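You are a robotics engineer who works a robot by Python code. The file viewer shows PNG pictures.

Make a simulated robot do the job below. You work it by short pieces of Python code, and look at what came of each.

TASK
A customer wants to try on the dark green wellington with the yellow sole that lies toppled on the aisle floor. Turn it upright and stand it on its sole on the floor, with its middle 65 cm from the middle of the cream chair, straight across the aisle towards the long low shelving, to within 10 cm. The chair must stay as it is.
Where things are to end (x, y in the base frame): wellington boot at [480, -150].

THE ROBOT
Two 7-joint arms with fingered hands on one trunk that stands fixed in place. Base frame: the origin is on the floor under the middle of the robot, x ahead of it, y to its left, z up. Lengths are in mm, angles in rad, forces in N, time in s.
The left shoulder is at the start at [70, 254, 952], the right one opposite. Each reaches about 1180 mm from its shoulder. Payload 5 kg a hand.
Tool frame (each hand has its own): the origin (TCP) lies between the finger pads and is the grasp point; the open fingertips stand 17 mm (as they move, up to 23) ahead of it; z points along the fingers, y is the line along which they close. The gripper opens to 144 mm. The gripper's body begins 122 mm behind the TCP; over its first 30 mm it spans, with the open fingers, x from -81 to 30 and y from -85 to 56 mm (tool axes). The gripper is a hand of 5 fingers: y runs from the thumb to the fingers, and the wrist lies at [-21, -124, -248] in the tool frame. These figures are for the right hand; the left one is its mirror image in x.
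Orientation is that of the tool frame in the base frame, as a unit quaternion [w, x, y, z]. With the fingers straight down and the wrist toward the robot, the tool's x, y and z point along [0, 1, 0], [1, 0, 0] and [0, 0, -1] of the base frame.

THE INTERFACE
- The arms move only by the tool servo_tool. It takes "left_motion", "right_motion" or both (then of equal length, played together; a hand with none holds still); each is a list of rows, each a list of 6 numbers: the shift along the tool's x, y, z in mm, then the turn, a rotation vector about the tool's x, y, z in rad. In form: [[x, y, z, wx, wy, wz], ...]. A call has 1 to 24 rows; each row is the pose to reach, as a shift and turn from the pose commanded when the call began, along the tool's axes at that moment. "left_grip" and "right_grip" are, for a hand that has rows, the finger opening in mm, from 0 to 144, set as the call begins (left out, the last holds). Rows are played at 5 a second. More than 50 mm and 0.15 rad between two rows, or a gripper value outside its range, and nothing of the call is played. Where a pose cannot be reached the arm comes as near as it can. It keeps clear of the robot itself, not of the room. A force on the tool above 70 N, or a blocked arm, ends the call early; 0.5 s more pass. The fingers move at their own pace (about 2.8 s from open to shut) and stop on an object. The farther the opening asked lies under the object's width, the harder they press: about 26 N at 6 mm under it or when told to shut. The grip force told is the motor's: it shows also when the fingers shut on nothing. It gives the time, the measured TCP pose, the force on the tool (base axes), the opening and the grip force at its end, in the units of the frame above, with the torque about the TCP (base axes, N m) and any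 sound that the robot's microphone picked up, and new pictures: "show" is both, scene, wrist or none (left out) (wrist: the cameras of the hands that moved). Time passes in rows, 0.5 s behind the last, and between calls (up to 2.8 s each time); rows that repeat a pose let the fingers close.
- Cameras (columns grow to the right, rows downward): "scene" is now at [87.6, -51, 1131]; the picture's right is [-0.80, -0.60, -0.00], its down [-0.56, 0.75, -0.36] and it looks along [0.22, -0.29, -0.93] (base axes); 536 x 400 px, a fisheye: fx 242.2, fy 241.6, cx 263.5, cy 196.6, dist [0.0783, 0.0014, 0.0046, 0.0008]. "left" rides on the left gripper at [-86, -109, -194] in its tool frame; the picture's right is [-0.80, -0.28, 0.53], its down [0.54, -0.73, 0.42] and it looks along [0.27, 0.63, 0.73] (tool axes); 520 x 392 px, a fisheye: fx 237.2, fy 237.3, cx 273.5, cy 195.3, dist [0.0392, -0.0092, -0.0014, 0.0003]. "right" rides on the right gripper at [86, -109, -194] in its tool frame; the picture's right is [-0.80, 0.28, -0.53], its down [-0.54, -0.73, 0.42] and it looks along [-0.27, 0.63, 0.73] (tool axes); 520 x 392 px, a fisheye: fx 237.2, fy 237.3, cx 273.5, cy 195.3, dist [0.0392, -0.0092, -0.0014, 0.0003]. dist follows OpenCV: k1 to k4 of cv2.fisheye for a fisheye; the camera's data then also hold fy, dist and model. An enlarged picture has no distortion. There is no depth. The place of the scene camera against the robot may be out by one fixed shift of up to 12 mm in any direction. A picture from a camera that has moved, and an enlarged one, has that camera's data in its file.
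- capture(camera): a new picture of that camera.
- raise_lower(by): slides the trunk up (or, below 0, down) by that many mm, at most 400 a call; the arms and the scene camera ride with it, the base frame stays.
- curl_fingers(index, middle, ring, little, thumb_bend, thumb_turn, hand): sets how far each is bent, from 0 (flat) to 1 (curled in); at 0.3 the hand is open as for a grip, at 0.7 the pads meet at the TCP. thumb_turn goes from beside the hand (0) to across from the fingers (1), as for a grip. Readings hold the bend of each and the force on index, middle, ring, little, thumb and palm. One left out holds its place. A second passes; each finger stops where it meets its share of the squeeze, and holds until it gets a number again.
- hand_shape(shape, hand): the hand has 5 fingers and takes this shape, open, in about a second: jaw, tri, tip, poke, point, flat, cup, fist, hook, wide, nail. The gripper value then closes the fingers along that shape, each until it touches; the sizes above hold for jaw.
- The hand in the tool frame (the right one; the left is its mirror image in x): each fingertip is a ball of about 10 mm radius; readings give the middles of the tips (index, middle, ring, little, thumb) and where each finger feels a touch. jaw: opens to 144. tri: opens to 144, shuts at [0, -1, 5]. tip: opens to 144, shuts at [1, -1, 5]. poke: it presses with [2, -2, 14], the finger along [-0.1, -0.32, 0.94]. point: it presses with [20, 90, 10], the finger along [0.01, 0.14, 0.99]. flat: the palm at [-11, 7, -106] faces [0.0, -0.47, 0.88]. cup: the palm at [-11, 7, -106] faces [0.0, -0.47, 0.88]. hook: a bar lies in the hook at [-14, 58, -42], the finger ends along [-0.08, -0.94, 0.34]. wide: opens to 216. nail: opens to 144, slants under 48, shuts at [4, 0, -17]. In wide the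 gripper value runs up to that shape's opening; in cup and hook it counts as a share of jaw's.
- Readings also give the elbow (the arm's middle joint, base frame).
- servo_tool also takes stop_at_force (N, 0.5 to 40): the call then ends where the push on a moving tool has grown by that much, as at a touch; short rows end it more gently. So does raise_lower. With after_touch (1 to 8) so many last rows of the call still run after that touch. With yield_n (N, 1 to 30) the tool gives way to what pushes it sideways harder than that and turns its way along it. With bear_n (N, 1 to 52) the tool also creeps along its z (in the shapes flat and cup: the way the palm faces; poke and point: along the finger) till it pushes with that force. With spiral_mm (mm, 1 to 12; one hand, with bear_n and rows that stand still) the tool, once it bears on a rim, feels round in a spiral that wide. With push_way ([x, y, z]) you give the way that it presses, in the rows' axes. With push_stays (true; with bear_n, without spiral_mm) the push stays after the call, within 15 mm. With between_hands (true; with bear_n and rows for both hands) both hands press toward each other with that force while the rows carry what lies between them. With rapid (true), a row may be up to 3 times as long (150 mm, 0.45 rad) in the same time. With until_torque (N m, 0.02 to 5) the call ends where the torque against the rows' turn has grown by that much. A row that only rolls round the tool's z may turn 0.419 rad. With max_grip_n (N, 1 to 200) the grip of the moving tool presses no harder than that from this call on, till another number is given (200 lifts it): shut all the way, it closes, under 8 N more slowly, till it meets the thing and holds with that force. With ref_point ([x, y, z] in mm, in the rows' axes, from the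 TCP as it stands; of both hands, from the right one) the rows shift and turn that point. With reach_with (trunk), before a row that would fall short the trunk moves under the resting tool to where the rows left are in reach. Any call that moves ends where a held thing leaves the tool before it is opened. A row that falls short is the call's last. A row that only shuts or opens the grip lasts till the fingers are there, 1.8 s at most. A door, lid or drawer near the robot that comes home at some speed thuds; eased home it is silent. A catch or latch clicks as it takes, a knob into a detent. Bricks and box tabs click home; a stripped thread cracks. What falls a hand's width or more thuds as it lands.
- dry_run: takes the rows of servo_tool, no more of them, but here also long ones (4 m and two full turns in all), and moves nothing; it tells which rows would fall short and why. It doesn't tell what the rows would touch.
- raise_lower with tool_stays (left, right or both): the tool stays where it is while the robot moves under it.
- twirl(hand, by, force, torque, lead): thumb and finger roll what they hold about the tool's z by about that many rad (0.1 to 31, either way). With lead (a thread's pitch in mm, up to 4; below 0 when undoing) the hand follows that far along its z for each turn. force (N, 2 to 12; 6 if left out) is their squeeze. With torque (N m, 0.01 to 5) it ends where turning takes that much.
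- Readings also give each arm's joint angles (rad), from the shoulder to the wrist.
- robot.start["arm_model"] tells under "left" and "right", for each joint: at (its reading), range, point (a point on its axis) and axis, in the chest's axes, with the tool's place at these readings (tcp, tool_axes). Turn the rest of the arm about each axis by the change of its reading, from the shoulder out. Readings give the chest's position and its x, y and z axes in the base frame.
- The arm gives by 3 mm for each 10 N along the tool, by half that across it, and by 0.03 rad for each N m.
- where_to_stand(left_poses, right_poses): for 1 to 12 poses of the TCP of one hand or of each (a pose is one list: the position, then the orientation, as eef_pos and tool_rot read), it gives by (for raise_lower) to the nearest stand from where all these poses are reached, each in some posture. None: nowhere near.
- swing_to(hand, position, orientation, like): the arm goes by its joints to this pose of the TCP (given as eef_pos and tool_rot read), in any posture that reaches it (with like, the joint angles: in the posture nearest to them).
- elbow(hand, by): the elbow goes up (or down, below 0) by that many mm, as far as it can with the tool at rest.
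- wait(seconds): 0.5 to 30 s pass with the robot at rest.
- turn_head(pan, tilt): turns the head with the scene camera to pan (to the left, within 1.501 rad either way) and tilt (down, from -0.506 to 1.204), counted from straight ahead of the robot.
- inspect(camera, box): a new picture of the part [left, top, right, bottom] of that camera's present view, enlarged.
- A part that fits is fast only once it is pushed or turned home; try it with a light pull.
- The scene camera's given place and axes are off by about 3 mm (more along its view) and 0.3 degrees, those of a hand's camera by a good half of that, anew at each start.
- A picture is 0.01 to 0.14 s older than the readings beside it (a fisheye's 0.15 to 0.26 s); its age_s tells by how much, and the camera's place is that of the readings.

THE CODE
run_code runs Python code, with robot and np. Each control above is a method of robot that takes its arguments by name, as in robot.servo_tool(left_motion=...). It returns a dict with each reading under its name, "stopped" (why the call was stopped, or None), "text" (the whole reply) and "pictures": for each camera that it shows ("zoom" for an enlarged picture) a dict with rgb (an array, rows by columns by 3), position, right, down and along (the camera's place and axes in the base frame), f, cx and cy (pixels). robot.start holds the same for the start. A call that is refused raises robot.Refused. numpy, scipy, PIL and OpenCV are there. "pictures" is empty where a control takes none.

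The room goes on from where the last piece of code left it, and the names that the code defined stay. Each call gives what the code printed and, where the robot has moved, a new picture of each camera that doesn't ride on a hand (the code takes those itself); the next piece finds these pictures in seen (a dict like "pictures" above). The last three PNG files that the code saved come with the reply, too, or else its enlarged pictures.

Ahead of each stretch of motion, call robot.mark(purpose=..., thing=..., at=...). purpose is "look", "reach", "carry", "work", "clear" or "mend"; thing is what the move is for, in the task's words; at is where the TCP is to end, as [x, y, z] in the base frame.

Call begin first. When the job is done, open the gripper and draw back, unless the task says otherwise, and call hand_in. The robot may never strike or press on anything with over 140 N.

Request:
begin()

```text
The code runs in /workdir/runs/start0.
clock: 0.0
left_eef_pos: [505.8, -54.1, 261.2]
left_tool_rot: [-0.001, 0.707, 0.707, 0.0]
left_ft_force: [0.1, -0.8, -1.0]
left_moment: [-0.01, 0.01, -0.03]
left_finger_gap: 143.6
left_finger_force: 0.1
left_shape: jaw
left_bend: [0.3, 0.3, 0.3, 0.3, 0.3, 0.97]
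left_finger forces: [0.1, 0.0, 0.0, 0.0, 0.0, 0.0]
left_fingertips: [[-9.7, 81.1, 5.8], [16.1, 81.9, 6.8], [38.9, 83.4, -0.2], [60.6, 80.0, -27.4], [0.1, -82.7, 2.7]]
left_joint angles: [0.052, 0.18, -0.902, 1.812, -0.367, -1.314, 0.96]
left_elbow: [115.2, 308.1, 493.2]
right_eef_pos: [235.2, -748.0, 329.2]
right_tool_rot: [-0.002, 0.707, 0.707, 0.0]
right_ft_force: [0.6, 0.3, -0.3]
right_moment: [-0.01, 0.01, 0.01]
right_finger_gap: 143.5
right_finger_force: 0.1
right_shape: jaw
right_bend: [0.3, 0.3, 0.3, 0.3, 0.3, 0.97]
right_finger forces: [0.0, 0.0, 0.0, 0.0, 0.1, 0.0]
right_fingertips: [[9.1, 80.9, 5.1], [-15.4, 82.4, 5.6], [-38.9, 82.7, 0.0], [-60.5, 79.9, -25.6], [-0.3, -83.2, 4.1]]
right_joint angles: [-0.696, 0.379, 0.956, 1.735, 1.241, -1.101, -0.883]
right_elbow: [-185.7, -452.2, 614.9]
trunk travel left (down, up): [-50.0, 890.0]
chest position: [0.7, -2.3, 951.5]
chest axes: [[1.0, 0.0004, -0.0014], [-0.0004, 1.0, 0.0024], [0.0014, -0.0024, 1.0]]
head pan, tilt: [-0.93, 1.201]
at 0 s; pictures: scene
```

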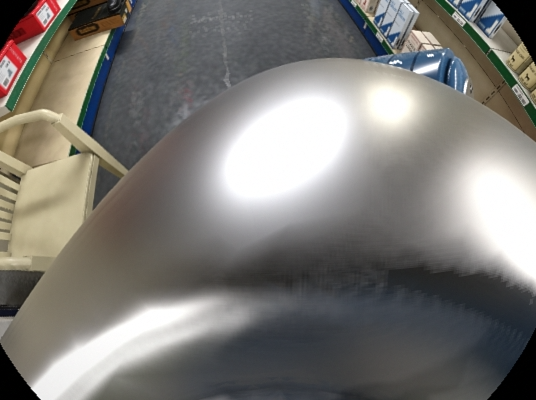

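```python
import numpy as np, json
from PIL import Image
print({k:(v if k not in('pictures',) else None) for k,v in robot.start.items() if k!='text'})
for c in ['left','right']:
    r=robot.capture(camera=c)
    p=r['pictures'][c]
    print(c,{k:v for k,v in p.items() if k!='rgb'})
    Image.fromarray(p['rgb']).save(f'{c}0.png')
robot.mark(purpose='look',thing='wellington boot',at=[505.8,-54.1,261.2])
r=robot.turn_head(pan=0.0,tilt=0.9)
print(r['text'])
p=r['pictures']['scene']
print({k:v for k,v in p.items() if k!='rgb'})
```

```text
{'stopped': None, 'clock': 0.0, 'left_eef_pos': [505.8, -54.1, 261.2], 'left_tool_rot': [-0.001, 0.707, 0.707, 0.0], 'left_ft_force': [0.1, -0.8, -1.0], 'left_moment': [-0.01, 0.01, -0.03], 'left_finger_gap': 143.6, 'left_finger_force': 0.1, 'left_shape': 'jaw', 'left_bend': [0.3, 0.3, 0.3, 0.3, 0.3, 0.97], 'left_finger forces': [0.1, 0.0, 0.0, 0.0, 0.0, 0.0], 'left_fingertips': [[-9.7, 81.1, 5.8], [16.1, 81.9, 6.8], [38.9, 83.4, -0.2], [60.6, 80.0, -27.4], [0.1, -82.7, 2.7]], 'left_joint angles': [0.052, 0.18, -0.902, 1.812, -0.367, -1.314, 0.96], 'left_elbow': [115.2, 308.1, 493.2], 'right_eef_pos': [235.2, -748.0, 329.2], 'right_tool_rot': [-0.002, 0.707, 0.707, 0.0], 'right_ft_force': [0.6, 0.3, -0.3], 'right_moment': [-0.01, 0.01, 0.01], 'right_finger_gap': 143.5, 'right_finger_force': 0.1, 'right_shape': 'jaw', 'right_bend': [0.3, 0.3, 0.3, 0.3, 0.3, 0.97], 'right_finger forces': [0.0, 0.0, 0.0, 0.0, 0.1, 0.0], 'right_fingertips': [[9.1, 80.9, 5.1], [-15.4, 82.4, 5.6], [-38.9, 82.7, 0.0], [-60.5, 79.9, -25.6], [-0.3, -83.2, 4.1]], 'right_joint angles': [-0.696, 0.379, 0.956, 1.735, 1.241, -1.101, -0.883], 'right_elbow': [-185.7, -452.2, 614.9], 'trunk travel left (down, up)': [-50.0, 890.0], 'chest position': [0.7, -2.3, 951.5], 'chest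 axes': [[1.0, 0.0004, -0.0014], [-0.0004, 1.0, 0.0024], [0.0014, -0.0024, 1.0]], 'head pan, tilt': [-0.93, 1.201], 'pictures': None, 'arm_model': {'left': {'at': [0.05288, 0.1789, -0.90181, 1.81218, -0.366, -1.31336, 0.96028], 'range': [[-1.15192, 2.96706], [-0.40143, 2.56563], [-2.56563, 2.56563], [0.03491, 2.51327], [-2.86234, 2.86234], [-2.00713, 2.00713], [-3.00197, 3.00197]], 'point': [[68.7, 174.0, 0.1], [68.7, 256.0, -0.1], [76.2, 280.7, -138.1], [115.8, 311.1, -463.8], [205.2, 201.1, -479.7], [380.3, -31.4, -440.3], [413.5, -31.6, -484.2]], 'axis': [[0.0, -1.0, 0.0024], [0.9985, 0.0001, 0.0543], [-0.0534, -0.1756, 0.983], [-0.7773, -0.6107, -0.1513], [-0.5959, 0.7918, -0.1341], [-0.6536, -0.5752, -0.4919], [-0.6029, 0.0028, 0.7978]], 'slides': [False, False, False, False, False, False, False], 'tcp': [504.9, -53.6, -688.3], 'tool_axes': [[-0.0001, 1.0, -0.0036], [1.0, 0.0001, 0.0013], [0.0013, -0.0036, -1.0]]}, 'right': {'at': [-0.69586, 0.37786, 0.95661, 1.73538, 1.24041, -1.1013, -0.88279], 'range': [[-1.15192, 2.96706], [-0.40143, 2.56563], [-2.56563, 2.56563], [0.03491, 2.51327], [-2.86234, 2.86234], [-2.00713, 2.00713], [-3.00197, 3.00197]], 'point': [[68.7, -169.4, 0.9], [68.7, -251.4, 1.1], [-14.8, -303.4, -99.0], [-187.3, -451.6, -337.4], [-104.1, -564.1, -365.3], [108.7, -766.4, -370.1], [141.9, -766.6, -414.0]], 'axis': [[0.0, -1.0, 0.0024], [-0.7684, 0.0016, 0.64], [-0.5948, -0.3707, -0.7133], [-0.4919, -0.534, 0.6877], [0.7246, -0.6889, -0.0166], [-0.6161, -0.6368, -0.4635], [0.6032, -0.003, -0.7976]], 'slides': [False, False, False, False, False, False, False], 'tcp': [233.5, -746.1, -618.2], 'tool_axes': [[-0.0001, 1.0, -0.0039], [1.0, 0.0001, 0.0017], [0.0017, -0.0039, -1.0]]}}}
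left {'position': array([ 397.9, -141.1,  456.4]), 'right': array([-0.286 , -0.7947, -0.5354]), 'down': array([-0.7259,  0.5444, -0.4204]), 'along': array([ 0.6255,  0.2684, -0.7326]), 'f': 237.2, 'cx': 273.5, 'cy': 195.3, 'fy': 237.3, 'dist': array([ 0.0392, -0.0092, -0.0014,  0.0003]), 'model': 'fisheye', 'age_s': 0.164}
right {'position': array([ 125.2, -663.1,  523.2]), 'right': array([ 0.2854, -0.7962,  0.5334]), 'down': array([-0.7247, -0.5435, -0.4235]), 'along': array([ 0.6271, -0.2658, -0.7322]), 'f': 237.2, 'cx': 273.5, 'cy': 195.3, 'fy': 237.3, 'dist': array([ 0.0392, -0.0092, -0.0014,  0.0003]), 'model': 'fisheye', 'age_s': 0.211}
clock: 1.6
left_eef_pos: [506.0, -54.4, 261.2]
left_tool_rot: [-0.001, 0.707, 0.707, 0.0]
left_ft_force: [-0.1, 0.1, 0.4]
left_moment: [-0.02, 0.01, -0.03]
left_finger_gap: 143.6
left_finger_force: 0.0
left_shape: jaw
left_bend: [0.3, 0.3, 0.3, 0.3, 0.3, 0.97]
left_finger forces: [0.0, 0.0, 0.1, 0.1, 0.1, 0.0]
left_fingertips: [[-9.7, 81.1, 5.8], [16.1, 81.9, 6.8], [38.9, 83.4, -0.2], [60.6, 80.0, -27.4], [0.1, -82.7, 2.7]]
left_joint angles: [0.054, 0.178, -0.902, 1.812, -0.365, -1.314, 0.96]
left_elbow: [116.7, 306.7, 489.9]
right_eef_pos: [235.0, -748.1, 329.4]
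right_tool_rot: [-0.002, 0.707, 0.707, 0.0]
right_ft_force: [0.6, 0.0, 0.0]
right_moment: [-0.01, -0.01, -0.01]
right_finger_gap: 143.5
right_finger_force: 0.0
right_shape: jaw
right_bend: [0.3, 0.3, 0.3, 0.3, 0.3, 0.97]
right_finger forces: [0.0, 0.0, 0.0, 0.1, 0.0, 0.0]
right_fingertips: [[9.1, 80.9, 5.1], [-15.4, 82.4, 5.6], [-38.9, 82.7, 0.0], [-60.5, 79.9, -25.6], [-0.3, -83.2, 4.1]]
right_joint angles: [-0.696, 0.379, 0.956, 1.735, 1.241, -1.103, -0.881]
right_elbow: [-185.8, -454.7, 612.8]
trunk travel left (down, up): [-50.0, 890.0]
chest position: [0.7, -2.3, 951.5]
chest axes: [[1.0, 0.0, -0.0014], [0.0, 1.0, 0.0025], [0.0014, -0.0025, 1.0]]
head pan, tilt: [0.002, 0.901]
{'position': array([ 134.5,   -2.7, 1152.6]), 'right': array([ 0.001 , -1.    , -0.0025]), 'down': array([-0.7848,  0.0008, -0.6198]), 'along': array([ 0.6198,  0.0025, -0.7848]), 'f': 242.2, 'cx': 263.5, 'cy': 196.6, 'fy': 241.6, 'dist': array([0.0783, 0.0014, 0.0046, 0.0008]), 'model': 'fisheye', 'age_s': 0.159}
at 2 s; pictures: scene, left0.png, right0.png
```

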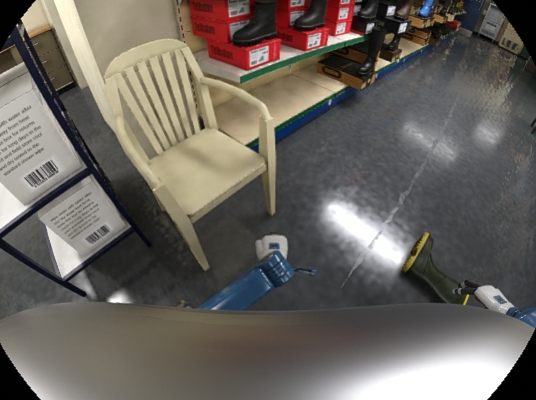

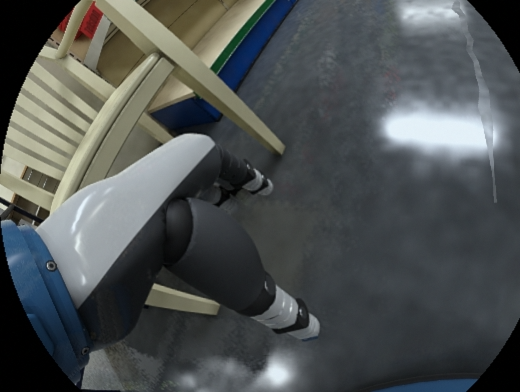

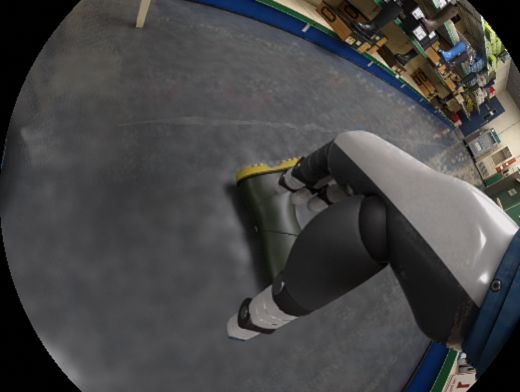

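```python
import cv2
S0=seen['scene']
z=robot.inspect(camera='scene',box=[90,20,310,290]); Z_ch=z['pictures']['zoom']
Image.fromarray(Z_ch['rgb']).save('z_chair.png')
z=robot.inspect(camera='scene',box=[390,210,536,330]); Z_b0=z['pictures']['zoom']
Image.fromarray(Z_b0['rgb']).save('z_boot0.png')
print({k:v for k,v in Z_b0.items() if k!='rgb'},Z_b0['rgb'].shape)
R0=robot.capture(camera='right')['pictures']['right']
z=robot.inspect(camera='right',box=[210,130,370,310]); Z_r0=z['pictures']['zoom']
Image.fromarray(Z_r0['rgb']).save('z_r0.png')
```

```text
{'position': array([ 134.5,   -2.7, 1152.6]), 'right': array([ 0.001 , -1.    , -0.0025]), 'down': array([-0.7848,  0.0008, -0.6198]), 'along': array([ 0.6198,  0.0025, -0.7848]), 'f': 257.1, 'cx': -15.5, 'cy': -15.5, 'age_s': 0.159} (536, 536, 3)
at 2 s; pictures: z_chair.png, z_boot0.png, z_r0.png
```

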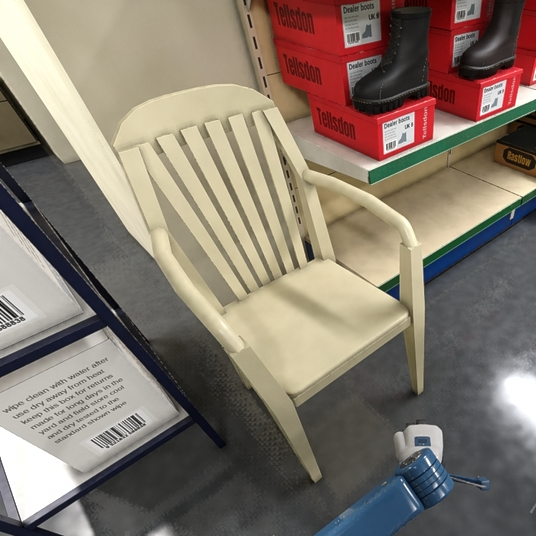

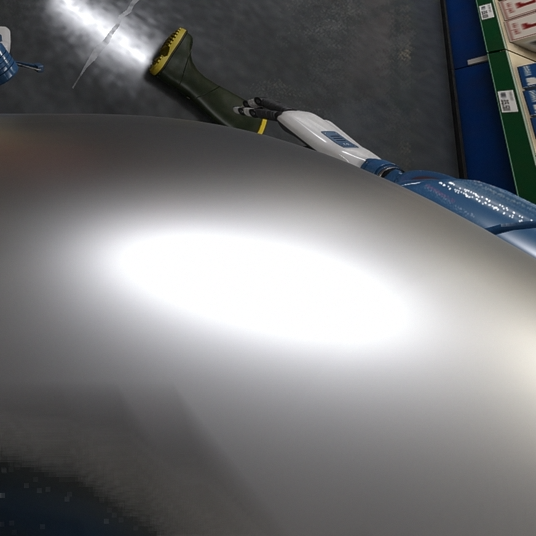

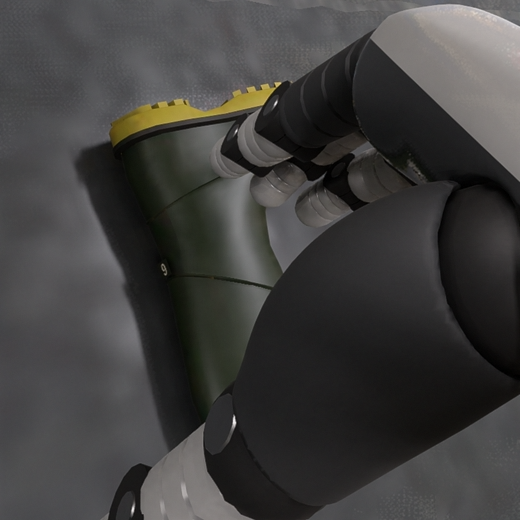

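```python
robot.mark(purpose='look',thing='wellington boot',at=[235,-748,329])
r=robot.turn_head(pan=-0.9,tilt=0.75)
S1=r['pictures']['scene']
print({k:v for k,v in S1.items() if k!='rgb'})
```

```text
{'position': array([ 108.5,  -74.7, 1165.6]), 'right': array([-7.840e-01, -6.208e-01, -5.000e-04]), 'down': array([-0.4244,  0.5365, -0.7294]), 'along': array([ 0.4531, -0.5717, -0.684 ]), 'f': 242.2, 'cx': 263.5, 'cy': 196.6, 'fy': 241.6, 'dist': array([0.0783, 0.0014, 0.0046, 0.0008]), 'model': 'fisheye', 'age_s': 0.188}
at 3 s; pictures: scene
```

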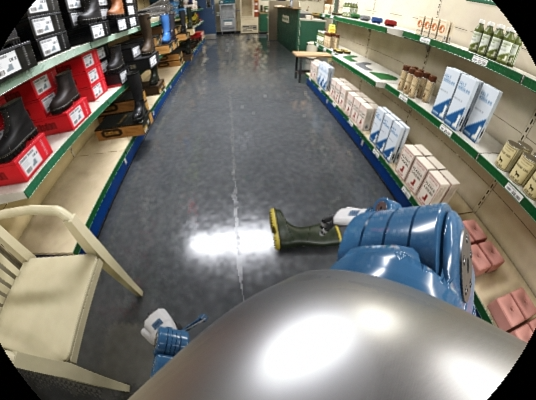

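```python
z=robot.inspect(camera='scene',box=[260,185,360,265]); Z1=z['pictures']['zoom']
print({k:v for k,v in Z1.items() if k!='rgb'},Z1['rgb'].shape)
Image.fromarray(Z1['rgb']).resize((Z1['rgb'].shape[1]*2,Z1['rgb'].shape[0]*2),Image.LANCZOS).save('z1.png')
def ray(P,u,v):
    if P.get('model')=='fisheye':
        x=(u-P['cx'])/P['f']; y=(v-P['cy'])/P.get('fy',P['f'])
        td=np.hypot(x,y); k=P['dist']; t=td
        for _ in range(20):
            f=t*(1+k[0]*t**2+k[1]*t**4+k[2]*t**6+k[3]*t**8)-td
            t-=f/(1+3*k[0]*t**2+5*k[1]*t**4+7*k[2]*t**6+9*k[3]*t**8)
        s=np.sin(t)/max(td,1e-9)
        d=np.array([x*s,y*s,np.cos(t)])
    else:
        d=np.array([(u-P['cx'])/P['f'],(v-P['cy'])/P['f'],1.0])
    w=d[0]*np.array(P['right'])+d[1]*np.array(P['down'])+d[2]*np.array(P['along'])
    return np.array(P['position'],float),w/np.linalg.norm(w)
def hit(P,u,v,z=0):
    o,d=ray(P,u,v); return o+d*(z-o[2])/d[2]
def proj(P,X):
    X=np.atleast_2d(X)-np.array(P['position'])
    c=np.stack([X@np.array(P['right']),X@np.array(P['down']),X@np.array(P['along'])],1)
    if P.get('model')=='fisheye':
        rr=np.hypot(c[:,0],c[:,1]); t=np.arctan2(rr,c[:,2]); k=P['dist']
        td=t*(1+k[0]*t**2+k[1]*t**4+k[2]*t**6+k[3]*t**8)
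        return np.stack([P['cx']+P['f']*td*c[:,0]/rr,P['cy']+P['fy']*td*c[:,1]/rr],1)
    return np.stack([P['cx']+P['f']*c[:,0]/c[:,2],P['cy']+P['f']*c[:,1]/c[:,2]],1)
def tri(obs):
    A=np.zeros((3,3));b=np.zeros(3)
    rs=[ray(*o) for o in obs]
    for o,d in rs:
        M=np.eye(3)-np.outer(d,d);A+=M;b+=M@o
    X=np.linalg.solve(A,b)
    return X,[np.linalg.norm(np.cross(X-o,d)) for o,d in rs]
def ortho(P,x0,x1,y0,y1,z,res=1.0):
    xs=np.arange(x1,x0,-res); ys=np.arange(y1,y0,-res)
    XX,YY=np.meshgrid(xs,ys,indexing='ij')
    pts=np.stack([XX.ravel(),YY.ravel(),np.full(XX.size,z)],1)
    uv=proj(P,pts).reshape(XX.shape+(2,)).astype(np.float32)
    im=cv2.remap(P['rgb'],uv[...,0],uv[...,1],cv2.INTER_CUBIC)
    im=np.ascontiguousarray(im)
    for x in range(int(np.ceil(x0/100))*100,x1,100):
        rr=int((x1-x)/res); cv2.line(im,(0,rr),(im.shape[1],rr),(255,0,0),1); cv2.putText(im,str(x),(2,rr-2),0,0.4,(255,255,0),1)
    for y in range(int(np.ceil(y0/100))*100,y1,100):
        cc=int((y1-y)/res); cv2.line(im,(cc,0),(cc,im.shape[0]),(255,0,0),1); cv2.putText(im,str(y),(cc+2,12),0,0.4,(255,255,0),1)
    return im
Image.fromarray(ortho(Z1,100,800,-1200,-500,50,0.8)).save('o1.png')
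Image.fromarray(ortho(S1,-600,1600,-1800,900,0,2.5)).save('o2.png')
```

```text
{'position': array([ 108.5,  -74.7, 1165.6]), 'right': array([-7.840e-01, -6.208e-01, -5.000e-04]), 'down': array([-0.4244,  0.5365, -0.7294]), 'along': array([ 0.4531, -0.5717, -0.684 ]), 'f': 1220.3, 'cx': 17.8, 'cy': 114.4, 'age_s': 0.188} (536, 536, 3)
at 3 s; pictures: z1.png, o1.png, o2.png
```

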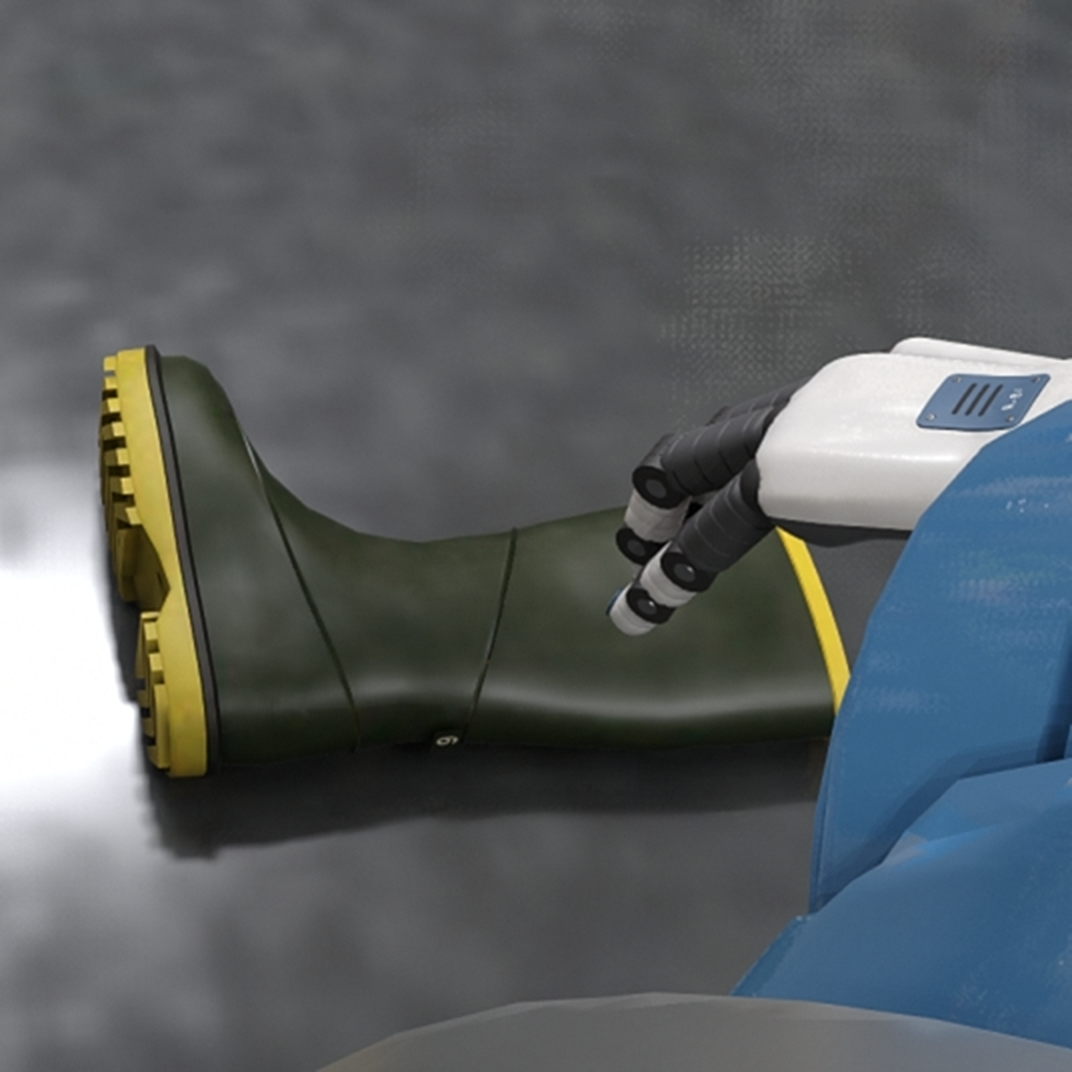

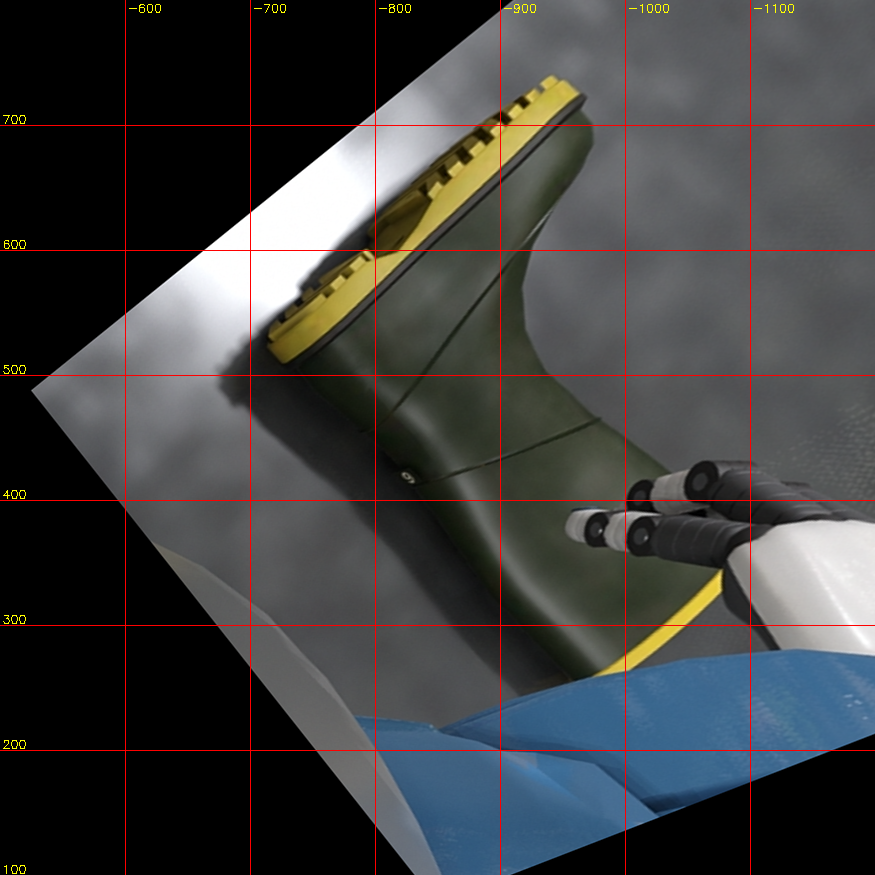

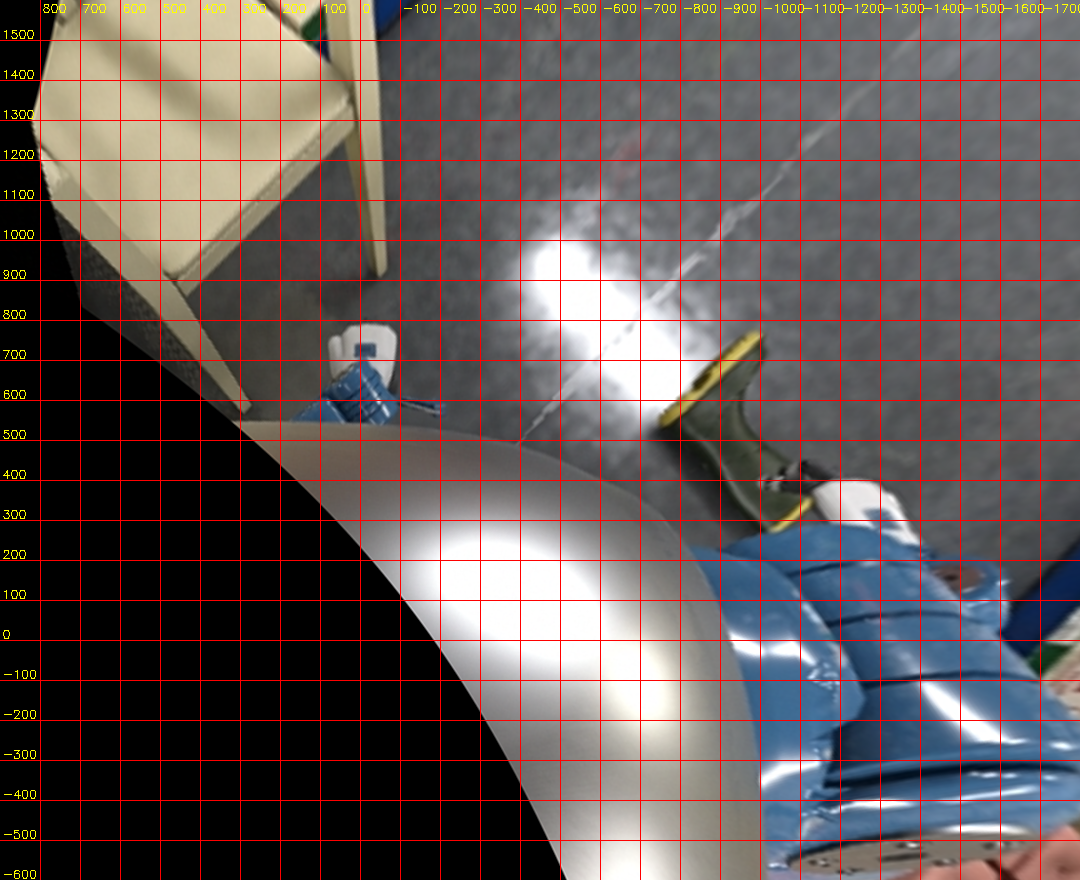

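```python
z=robot.inspect(camera='right',box=[228,150,308,230]); Zr1=z['pictures']['zoom']
Image.fromarray(Zr1['rgb']).resize((1040,1040),Image.LANCZOS).save('zr1.png')
z=robot.inspect(camera='scene',box=[262,203,312,253]); Z2=z['pictures']['zoom']
Image.fromarray(Z2['rgb']).resize((1072,1072),Image.LANCZOS).save('z2.png')
print(tri([(Z1,446/2,740/2),(Z_r0,165,269)]))
Image.fromarray(ortho(Z_r0,100,800,-1200,-500,50,0.8)).save('o3.png')
```

```text
(array([ 419.65870314, -830.88572737,   40.72472346]), [np.float64(1.6001228466858257), np.float64(1.6001228466856912)])
at 3 s; pictures: zr1.png, z2.png, o3.png
```

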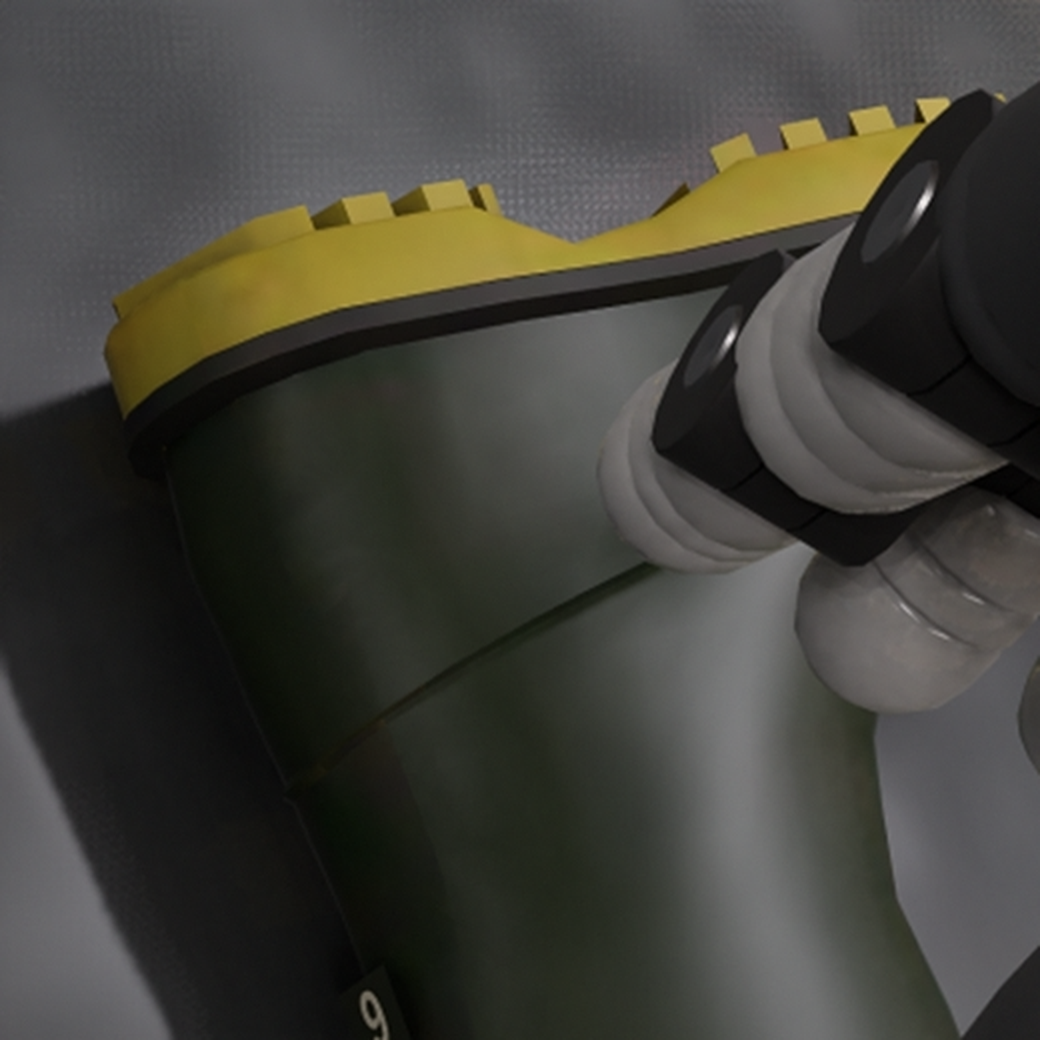

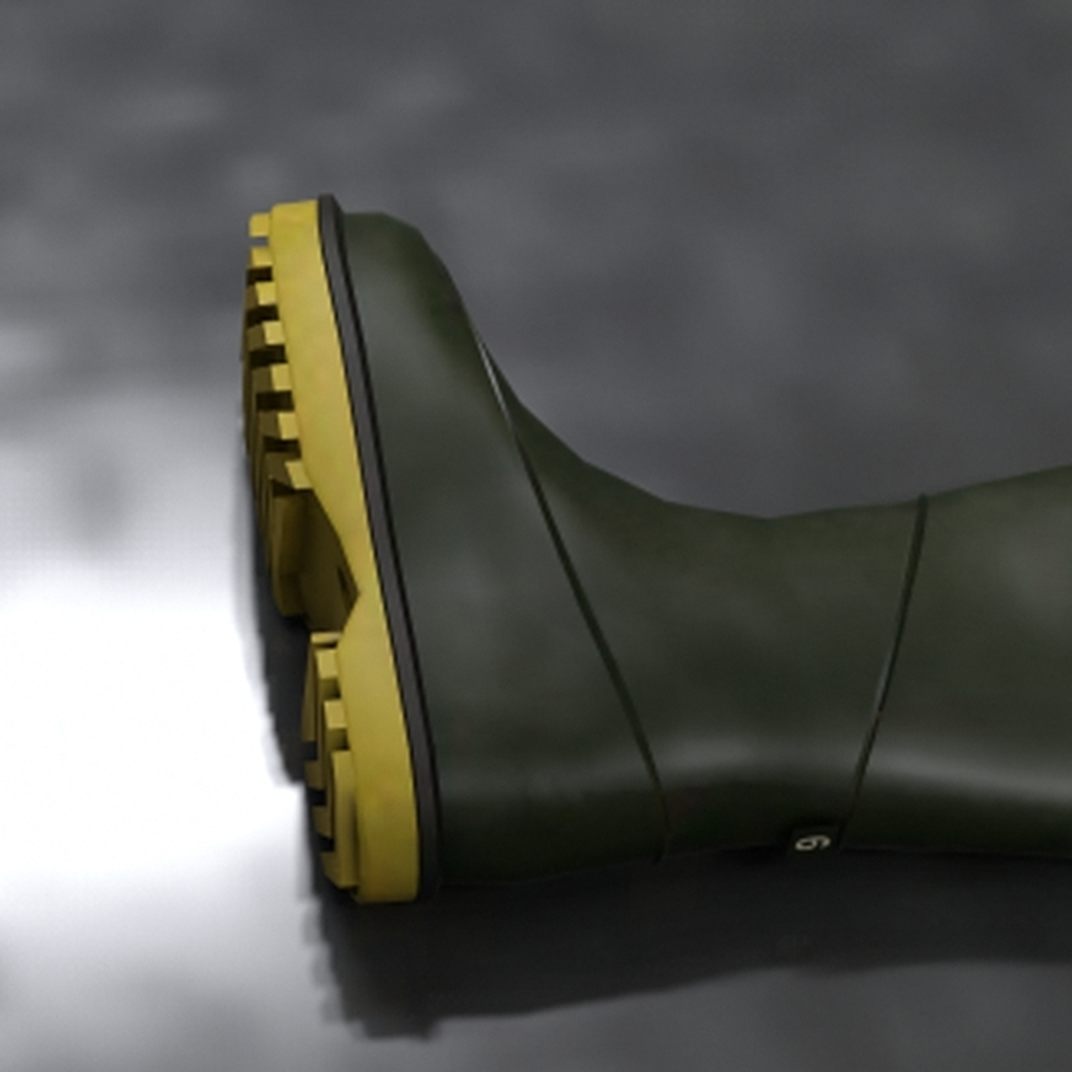

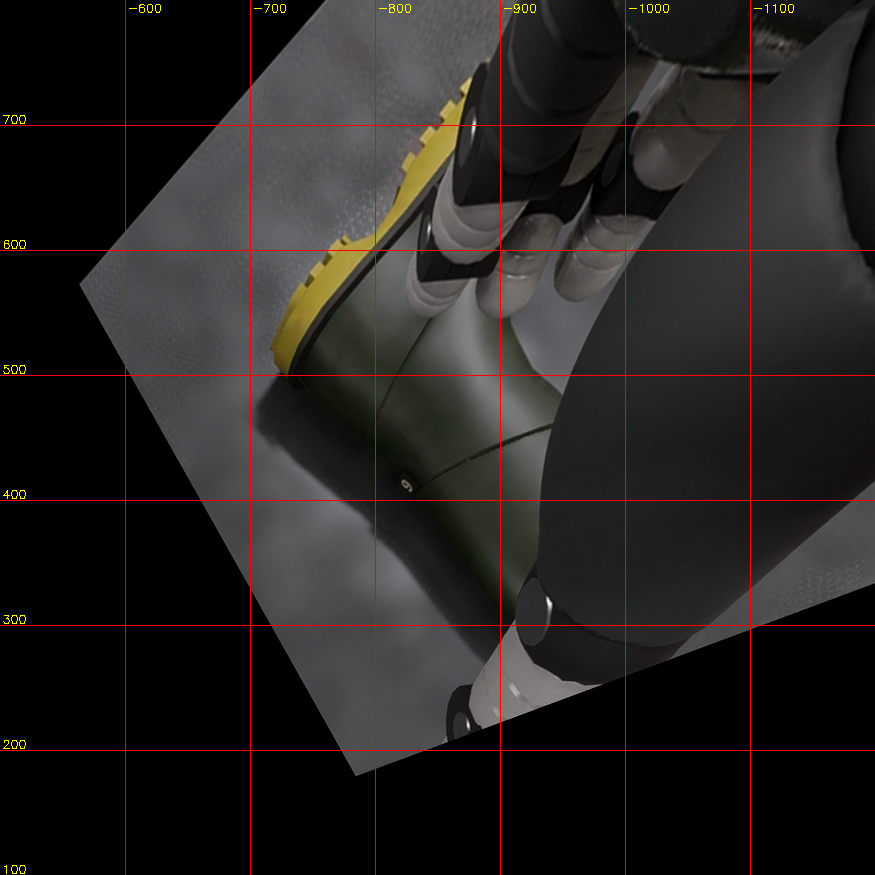

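```python
pairs={'arch':((357,598),(578,242)),'lug1':((293,470),(732,148)),'lug2':((287,425),(802,132)),'lug3':((277,377),(870,120)),'lug4':((273,333),(935,108)),
'hl1':((327,662),(445,194)),'hl2':((335,712),(366,206)),'hl0':((326,637),(485,196)),'nine':((812,843),(372,1015)),'seamback':((664,800),(345,745))}
PT={}
for k,(a,b) in pairs.items():
    X,e=tri([(Z2,a[0]/2,a[1]/2),(Zr1,b[0]/2,b[1]/2)]); PT[k]=X; print(k,X.round(1),np.round(e,1))
from scipy.spatial.transform import Rotation as Rot
from scipy.optimize import least_squares
AM=robot.start['arm_model']
def fk(hand,q,chest=np.array([0.7,-2.3,951.5]),pts=False):
    m=AM[hand]; R=np.eye(3); t=np.zeros(3); P=[]
    for i in range(7):
        p=np.array(m['point'][i]); a=np.array(m['axis'][i]); a=a/np.linalg.norm(a)
        P.append(R@p+t+chest)
        Ri=Rot.from_rotvec(a*(q[i]-m['at'][i])).as_matrix()
        t=R@(p-Ri@p)+t; R=R@Ri
    pos=R@np.array(m['tcp'])+t+chest; Rt=R@np.array(m['tool_axes']).T
    return (pos,Rt,np.array(P)) if pts else (pos,Rt)
def ik(hand,pos,Rt,q0,chest=np.array([0.7,-2.3,951.5]),w=0.5):
    rg=np.array(AM[hand]['range'])
    def f(q):
        p,R=fk(hand,q,chest)
        return np.r_[p-pos,300*Rot.from_matrix(R@Rt.T).as_rotvec(),w*(q-q0)]
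    s=least_squares(f,np.clip(q0,rg[:,0]+.051,rg[:,1]-.051),bounds=(rg[:,0]+.05,rg[:,1]-.05))
    return s.x,np.linalg.norm(s.fun[:6])
def quat(R):
    q=Rot.from_matrix(R).as_quat(); return [float(q[3]),float(q[0]),float(q[1]),float(q[2])]
def mat(q): return Rot.from_quat([q[1],q[2],q[3],q[0]]).as_matrix()
qR=np.array(robot.start['right_joint angles']); print(fk('right',qR,pts=True))
# chair legs, rack
for n,uv in {'legFL':(207,269),'legFR':(272,214),'rack':(150,246),'rack2':(85,295)}.items(): print(n,hit(S0,*uv).round())
```

```text
arch [ 582.2 -792.3   82.3] [1.6 1.6]
lug1 [ 627.4 -815.2   91.8] [3.8 3.8]
lug2 [ 639.  -827.    97.3] [3.3 3.3]
lug3 [ 653.9 -840.7   99.7] [3.5 3.5]
lug4 [ 665.  -852.7  104.9] [3.5 3.5]
hl1 [ 573.3 -763.2   81.4] [3.1 3.1]
hl2 [ 560.1 -750.    78.5] [3. 3.]
hl0 [ 579.7 -771.2   81.5] [3.2 3.2]
nine [ 418.  -828.4   43.7] [2.1 2.1]
seamback [ 459.3 -799.5   59.1] [4.9 4.9]
(array([ 234.56174502, -748.55209857,  333.42955925]), array([[-0.00102138,  0.99999944,  0.00172927],
       [ 0.99999864,  0.00102184, -0.00410852],
       [-0.00411012,  0.00172546, -0.99999911]]), array([[  69.4       , -171.7       ,  952.4       ],
       [  69.40000045, -253.7       ,  952.6       ],
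       [ -14.07621372, -305.84854187,  852.55745281],
       [-186.4912473 , -454.37162845,  614.29709323],
       [-103.20564212, -566.80557693,  586.38624946],
       [ 109.77413885, -768.91496806,  581.53064274],
       [ 142.97543053, -769.09359747,  537.63152747]]))
legFL [577. 286.   0.]
legFR [917. -48.   0.]
rack [695. 630.   0.]
rack2 [375. 953.   0.]
at 3 s; pictures: none, as the robot has not moved
```

```python
t_=np.array([0.712,-0.702,0]); t_/=np.linalg.norm(t_); u_=np.array([t_[1],-t_[0],0])
Pg=941*t_+(137+166)*u_+np.array([0,0,32]); Rg=np.stack([-u_,t_,[0,0,-1]],1); print(Pg,Rg)
def Rplace(phi):
    z=np.array([np.cos(phi),np.sin(phi),0]); x=np.array([0,0,-1.]); return np.stack([x,np.cross(z,x),z],1)
def Pplace(phi):
    return np.array([480,-150,166.])-80*Rplace(phi)[:,1]+12*Rplace(phi)[:,2]
ch=np.array([0.7,-2.3,901.5])
qg,e=ik('right',Pg,Rg,qR,ch); print('pick',qg.round(2),e, fk('right',qg,ch,True)[2][3])
rng=np.random.default_rng(0); rg=np.array(AM['right']['range'])
for ph in [0,20,40,60,80,100,120,150]:
    phi=np.radians(ph); sols=[]
    for i in range(14):
        q0=qg if i==0 else rng.uniform(rg[:,0],rg[:,1])
        q,e=ik('right',Pplace(phi),Rplace(phi),q0,ch)
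        if e<2:
            q,e=ik('right',Pplace(phi),Rplace(phi),q,ch,0.1)
            sols.append((np.abs(q-qg).sum(),q))
    sols.sort(key=lambda s:s[0])
    print(ph,[ (s[1].round(2).tolist()) for s in sols[:2]])
print(robot.where_to_stand(right_poses=[list(Pg)+quat(Rg)])['text'])
for ph in [20,45,70]:
    phi=np.radians(ph)
    print(robot.where_to_stand(right_poses=[list(Pg)+quat(Rg),list(Pplace(phi))+quat(Rplace(phi))])['text'])
```

```text
[ 457.34362893 -876.42843694   32.        ] [[ 0.70208847  0.71208973  0.        ]
 [ 0.71208973 -0.70208847  0.        ]
 [-0.          0.         -1.        ]]
pick [ 0.16  0.47  0.81  0.62  0.5  -0.48 -0.43] 0.003974971627070248 [ 159.87395835 -490.54226379  507.73428735]
0 [[-0.37, 0.44, -0.38, 1.36, -0.17, 0.76, -1.21], [-0.39, 0.38, -0.29, 1.36, -0.32, 0.77, -1.11]]
20 [[-0.18, 0.53, -0.46, 1.22, -0.45, 0.99, -0.9], [-0.06, 0.67, -0.79, 1.22, -0.07, 0.94, -1.12]]
40 [[0.07, 0.55, -0.6, 0.98, -0.63, 1.29, -0.77], [-0.02, 0.27, 0.02, 0.98, -1.23, 1.55, -0.58]]
60 [[0.3, 0.34, -0.35, 0.61, -1.17, 1.75, -0.71], [0.44, 0.49, -1.08, 0.61, -0.52, 1.6, -0.85]]
80 []
100 []
120 []
150 []
by: None
by: None
by: None
by: None
at 3 s; pictures: scene
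```

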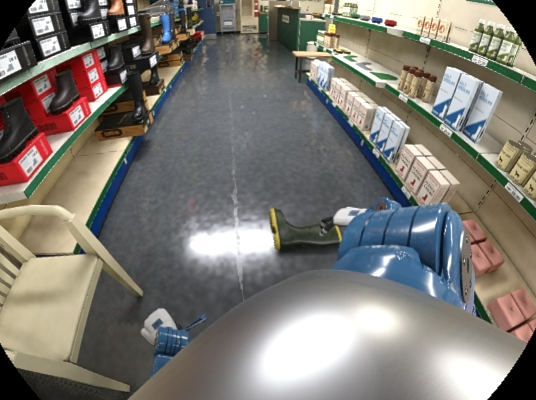

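```python
def state():
    return robot.capture(camera='scene')
last=r
def rel(p0,R0,p,R):
    return [float(v) for v in np.r_[R0.T@(np.array(p)-p0),Rot.from_matrix(R0.T@R).as_rotvec()]]
p0=np.array(last['right_eef_pos']); R0m=mat(last['right_tool_rot'])
for dz in [200,150,100,50,0]:
    d=robot.dry_run(right_motion=[rel(p0,R0m,Pg+[0,0,200],Rg),rel(p0,R0m,Pg+[0,0,dz],Rg)])
    print(dz,d['text'])
for dz in [100,50,20]:
    print(dz,robot.where_to_stand(right_poses=[list(Pg+[0,0,dz])+quat(Rg)])['text'])
for ph in [0,20,45]:
    phi=np.radians(ph)
    print(ph,robot.where_to_stand(right_poses=[list(Pplace(phi))+quat(Rplace(phi))])['text'])
```

```text
200 every row is in reach
right fingertips at the last pose, as now bent (base frame): [[521.0, -927.0, 230.0], [504.0, -945.0, 229.0], [488.0, -962.0, 235.0], [471.0, -976.0, 261.0], [398.0, -818.0, 231.0]]
150 every row is in reach
right fingertips at the last pose, as now bent (base frame): [[521.0, -927.0, 180.0], [504.0, -945.0, 179.0], [489.0, -962.0, 185.0], [471.0, -976.0, 211.0], [398.0, -818.0, 181.0]]
100 every row is in reach
right fingertips at the last pose, as now bent (base frame): [[521.0, -927.0, 130.0], [504.0, -945.0, 129.0], [489.0, -962.0, 135.0], [471.0, -976.0, 161.0], [398.0, -818.0, 131.0]]
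50 every row is in reach
right fingertips at the last pose, as now bent (base frame): [[521.0, -927.0, 80.0], [504.0, -945.0, 79.0], [489.0, -962.0, 85.0], [471.0, -976.0, 111.0], [398.0, -818.0, 81.0]]
0 right hand would fall short: row 2 (row 2: the arm is stretched; short by 14.0 mm and 0.0 rad; the last pose is in reach with the trunk moved by -50.0 mm; with reach_with the robot looks for a place from which the rows are in reach)
right fingertips at the last pose, as now bent (base frame): [[521.0, -927.0, 30.0], [504.0, -946.0, 29.0], [489.0, -963.0, 35.0], [471.0, -976.0, 61.0], [398.0, -818.0, 31.0]]
100 by: 0.0
50 by: None
20 by: None
0 by: 0.0
20 by: 0.0
45 by: None
at 3 s; pictures: scene
```

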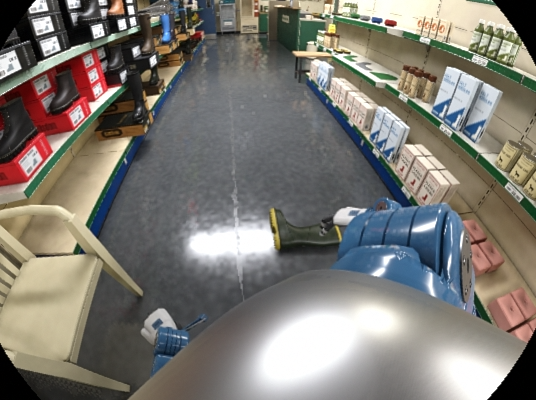

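```python
from scipy.spatial.transform import Slerp
def slerp(Ra,Rb,s): return Ra@Rot.from_rotvec(s*Rot.from_matrix(Ra.T@Rb).as_rotvec()).as_matrix()
# boot key points in the tool frame
BP=np.array([[166,-70,-18+s*40] for s in(-1,1)]+[[166,235,-18+s*30] for s in(-1,1)]+[[166,160,-18+s*55] for s in(-1,1)]+[[-225,y,-18+z] for y,z in[(-85,0),(85,0),(0,60),(0,-60)]])
phi=np.radians(15); Rp=Rplace(phi); Pp=Pplace(phi)
q=qg.copy()
Pl=Pg+[0,0,150]
for s in np.linspace(0,1,11):
    R=slerp(Rg,Rp,s); p=Pl*(1-s)+(Pp+[0,0,70])*s+np.array([60,0,150])*np.sin(np.pi*s)
    q,e=ik('right',p,R,q,ch); J=fk('right',q,ch,True)[2]
    B=p+BP@R.T
    print(round(s,1),p.round(),'x',R[:,0].round(2),'y',R[:,1].round(2),q.round(2),round(e,1),'minz',B[:,2].min().round(),'minx',B[:,0].min().round(),'wr',J[5].round(),'el',J[3].round())
rows=[rel(p0,R0m,Pg+[0,0,200],Rg),rel(p0,R0m,Pg+[0,0,50],Rg),rel(p0,R0m,Pl+[0,0,50],Rg)]
for s in np.linspace(0.1,1,10):
    R=slerp(Rg,Rp,s); p=Pl*(1-s)+(Pp+[0,0,70])*s+np.array([60,0,150])*np.sin(np.pi*s)
    rows.append(rel(p0,R0m,p+[0,0,50],R))
rows.append(rel(p0,R0m,Pp+[0,0,40],Rp))
rows.append(rel(p0,R0m,Pp+[0,0,80]-130*Rp[:,2],Rp))
print(robot.dry_run(right_motion=rows)['text'])
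pl0=np.array(last['left_eef_pos']); Rl0=mat(last['left_tool_rot'])
print(robot.dry_run(left_motion=[rel(pl0,Rl0,[400,120,430],Rl0)])['text'])
qL=np.array(last['left_joint angles'])
q,e=ik('left',[400,120,380],Rl0,qL,ch); print(q.round(2),e,fk('left',q,ch,True)[2].round())
```

```text
0.0 [ 457. -876.  182.] x [0.7  0.71 0.  ] y [ 0.71 -0.7   0.  ] [ 0.03  0.38  0.89  1.22  0.33 -0.9  -0.2 ] 0.0 minz 140.0 minx 239.0 wr [ 354. -804.  430.] el [ 104. -453.  479.]
0.1 [ 481. -811.  234.] x [ 0.56  0.83 -0.07] y [ 0.82 -0.54  0.18] [-0.11  0.27  0.82  1.52  0.42 -0.82 -0.3 ] 0.0 minz 188.0 minx 284.0 wr [ 339. -722.  456.] el [  45. -403.  458.]
0.2 [ 504. -746.  281.] x [ 0.4   0.9  -0.17] y [ 0.88 -0.33  0.35] [-0.24  0.22  0.73  1.72  0.5  -0.68 -0.41] 0.0 minz 208.0 minx 334.0 wr [ 322. -653.  471.] el [ -13. -378.  458.]
0.3 [ 522. -681.  320.] x [ 0.25  0.92 -0.3 ] y [ 0.88 -0.09  0.47] [-0.38  0.23  0.6   1.85  0.59 -0.47 -0.53] 0.0 minz 219.0 minx 384.0 wr [ 307. -596.  474.] el [ -71. -383.  474.]
0.4 [ 536. -616.  346.] x [ 0.11  0.89 -0.44] y [0.82 0.17 0.55] [-0.52  0.33  0.44  1.92  0.62 -0.22 -0.6 ] 0.0 minz 220.0 minx 432.0 wr [ 292. -552.  464.] el [-118. -420.  506.]
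0.5 [ 545. -550.  359.] x [-0.    0.82 -0.58] y [0.71 0.41 0.58] [-0.6   0.45  0.28  1.93  0.56  0.04 -0.65] 0.0 minz 210.0 minx 454.0 wr [ 281. -518.  443.] el [-138. -468.  540.]
0.6 [ 547. -485.  357.] x [-0.08  0.7  -0.71] y [0.55 0.63 0.55] [-0.62  0.56  0.12  1.9   0.44  0.27 -0.69] 0.0 minz 191.0 minx 447.0 wr [ 275. -493.  412.] el [-132. -505.  562.]
0.7 [ 544. -420.  341.] x [-0.13  0.54 -0.83] y [0.36 0.81 0.47] [-0.59  0.63 -0.04  1.82  0.29  0.45 -0.76] 0.0 minz 164.0 minx 445.0 wr [ 273. -472.  374.] el [-110. -529.  568.]
0.8 [ 537. -355.  313.] x [-0.13  0.36 -0.92] y [0.15 0.93 0.35] [-0.51  0.67 -0.2   1.73  0.13  0.6  -0.83] 0.0 minz 132.0 minx 448.0 wr [ 277. -454.  333.] el [ -80. -540.  562.]
0.9 [ 525. -289.  277.] x [-0.08  0.18 -0.98] y [-0.06  0.98  0.18] [-0.4   0.68 -0.36  1.62 -0.05  0.7  -0.92] 0.0 minz 100.0 minx 429.0 wr [ 288. -434.  292.] el [ -44. -541.  549.]
1.0 [ 512. -224.  236.] x [-0.  0. -1.] y [-0.26  0.97  0.  ] [-0.28  0.67 -0.51  1.51 -0.23  0.76 -1.  ] 0.0 minz 70.0 minx 400.0 wr [ 305. -409.  257.] el [  -6. -532.  533.]
every row is in reach
right fingertips at the last pose, as now bent (base frame): [[370.0, -178.0, 237.0], [371.0, -177.0, 262.0], [364.0, -177.0, 285.0], [340.0, -187.0, 307.0], [410.0, -337.0, 247.0]]
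every row is in reach
left fingertips at the last pose, as now bent (base frame): [[480.0, 111.0, 426.0], [481.0, 136.0, 425.0], [482.0, 159.0, 431.0], [479.0, 181.0, 458.0], [316.0, 120.0, 428.0]]
[-0.18  0.49 -0.69  2.46 -0.23 -1.56  0.79] 6.601282764469429 [[ 69. 172. 902.]
 [ 69. 254. 901.]
 [ 47. 319. 779.]
 [ 20. 452. 479.]
 [114. 348. 504.]
 [281. 138. 624.]
 [313. 138. 580.]]
at 3 s; pictures: scene
```

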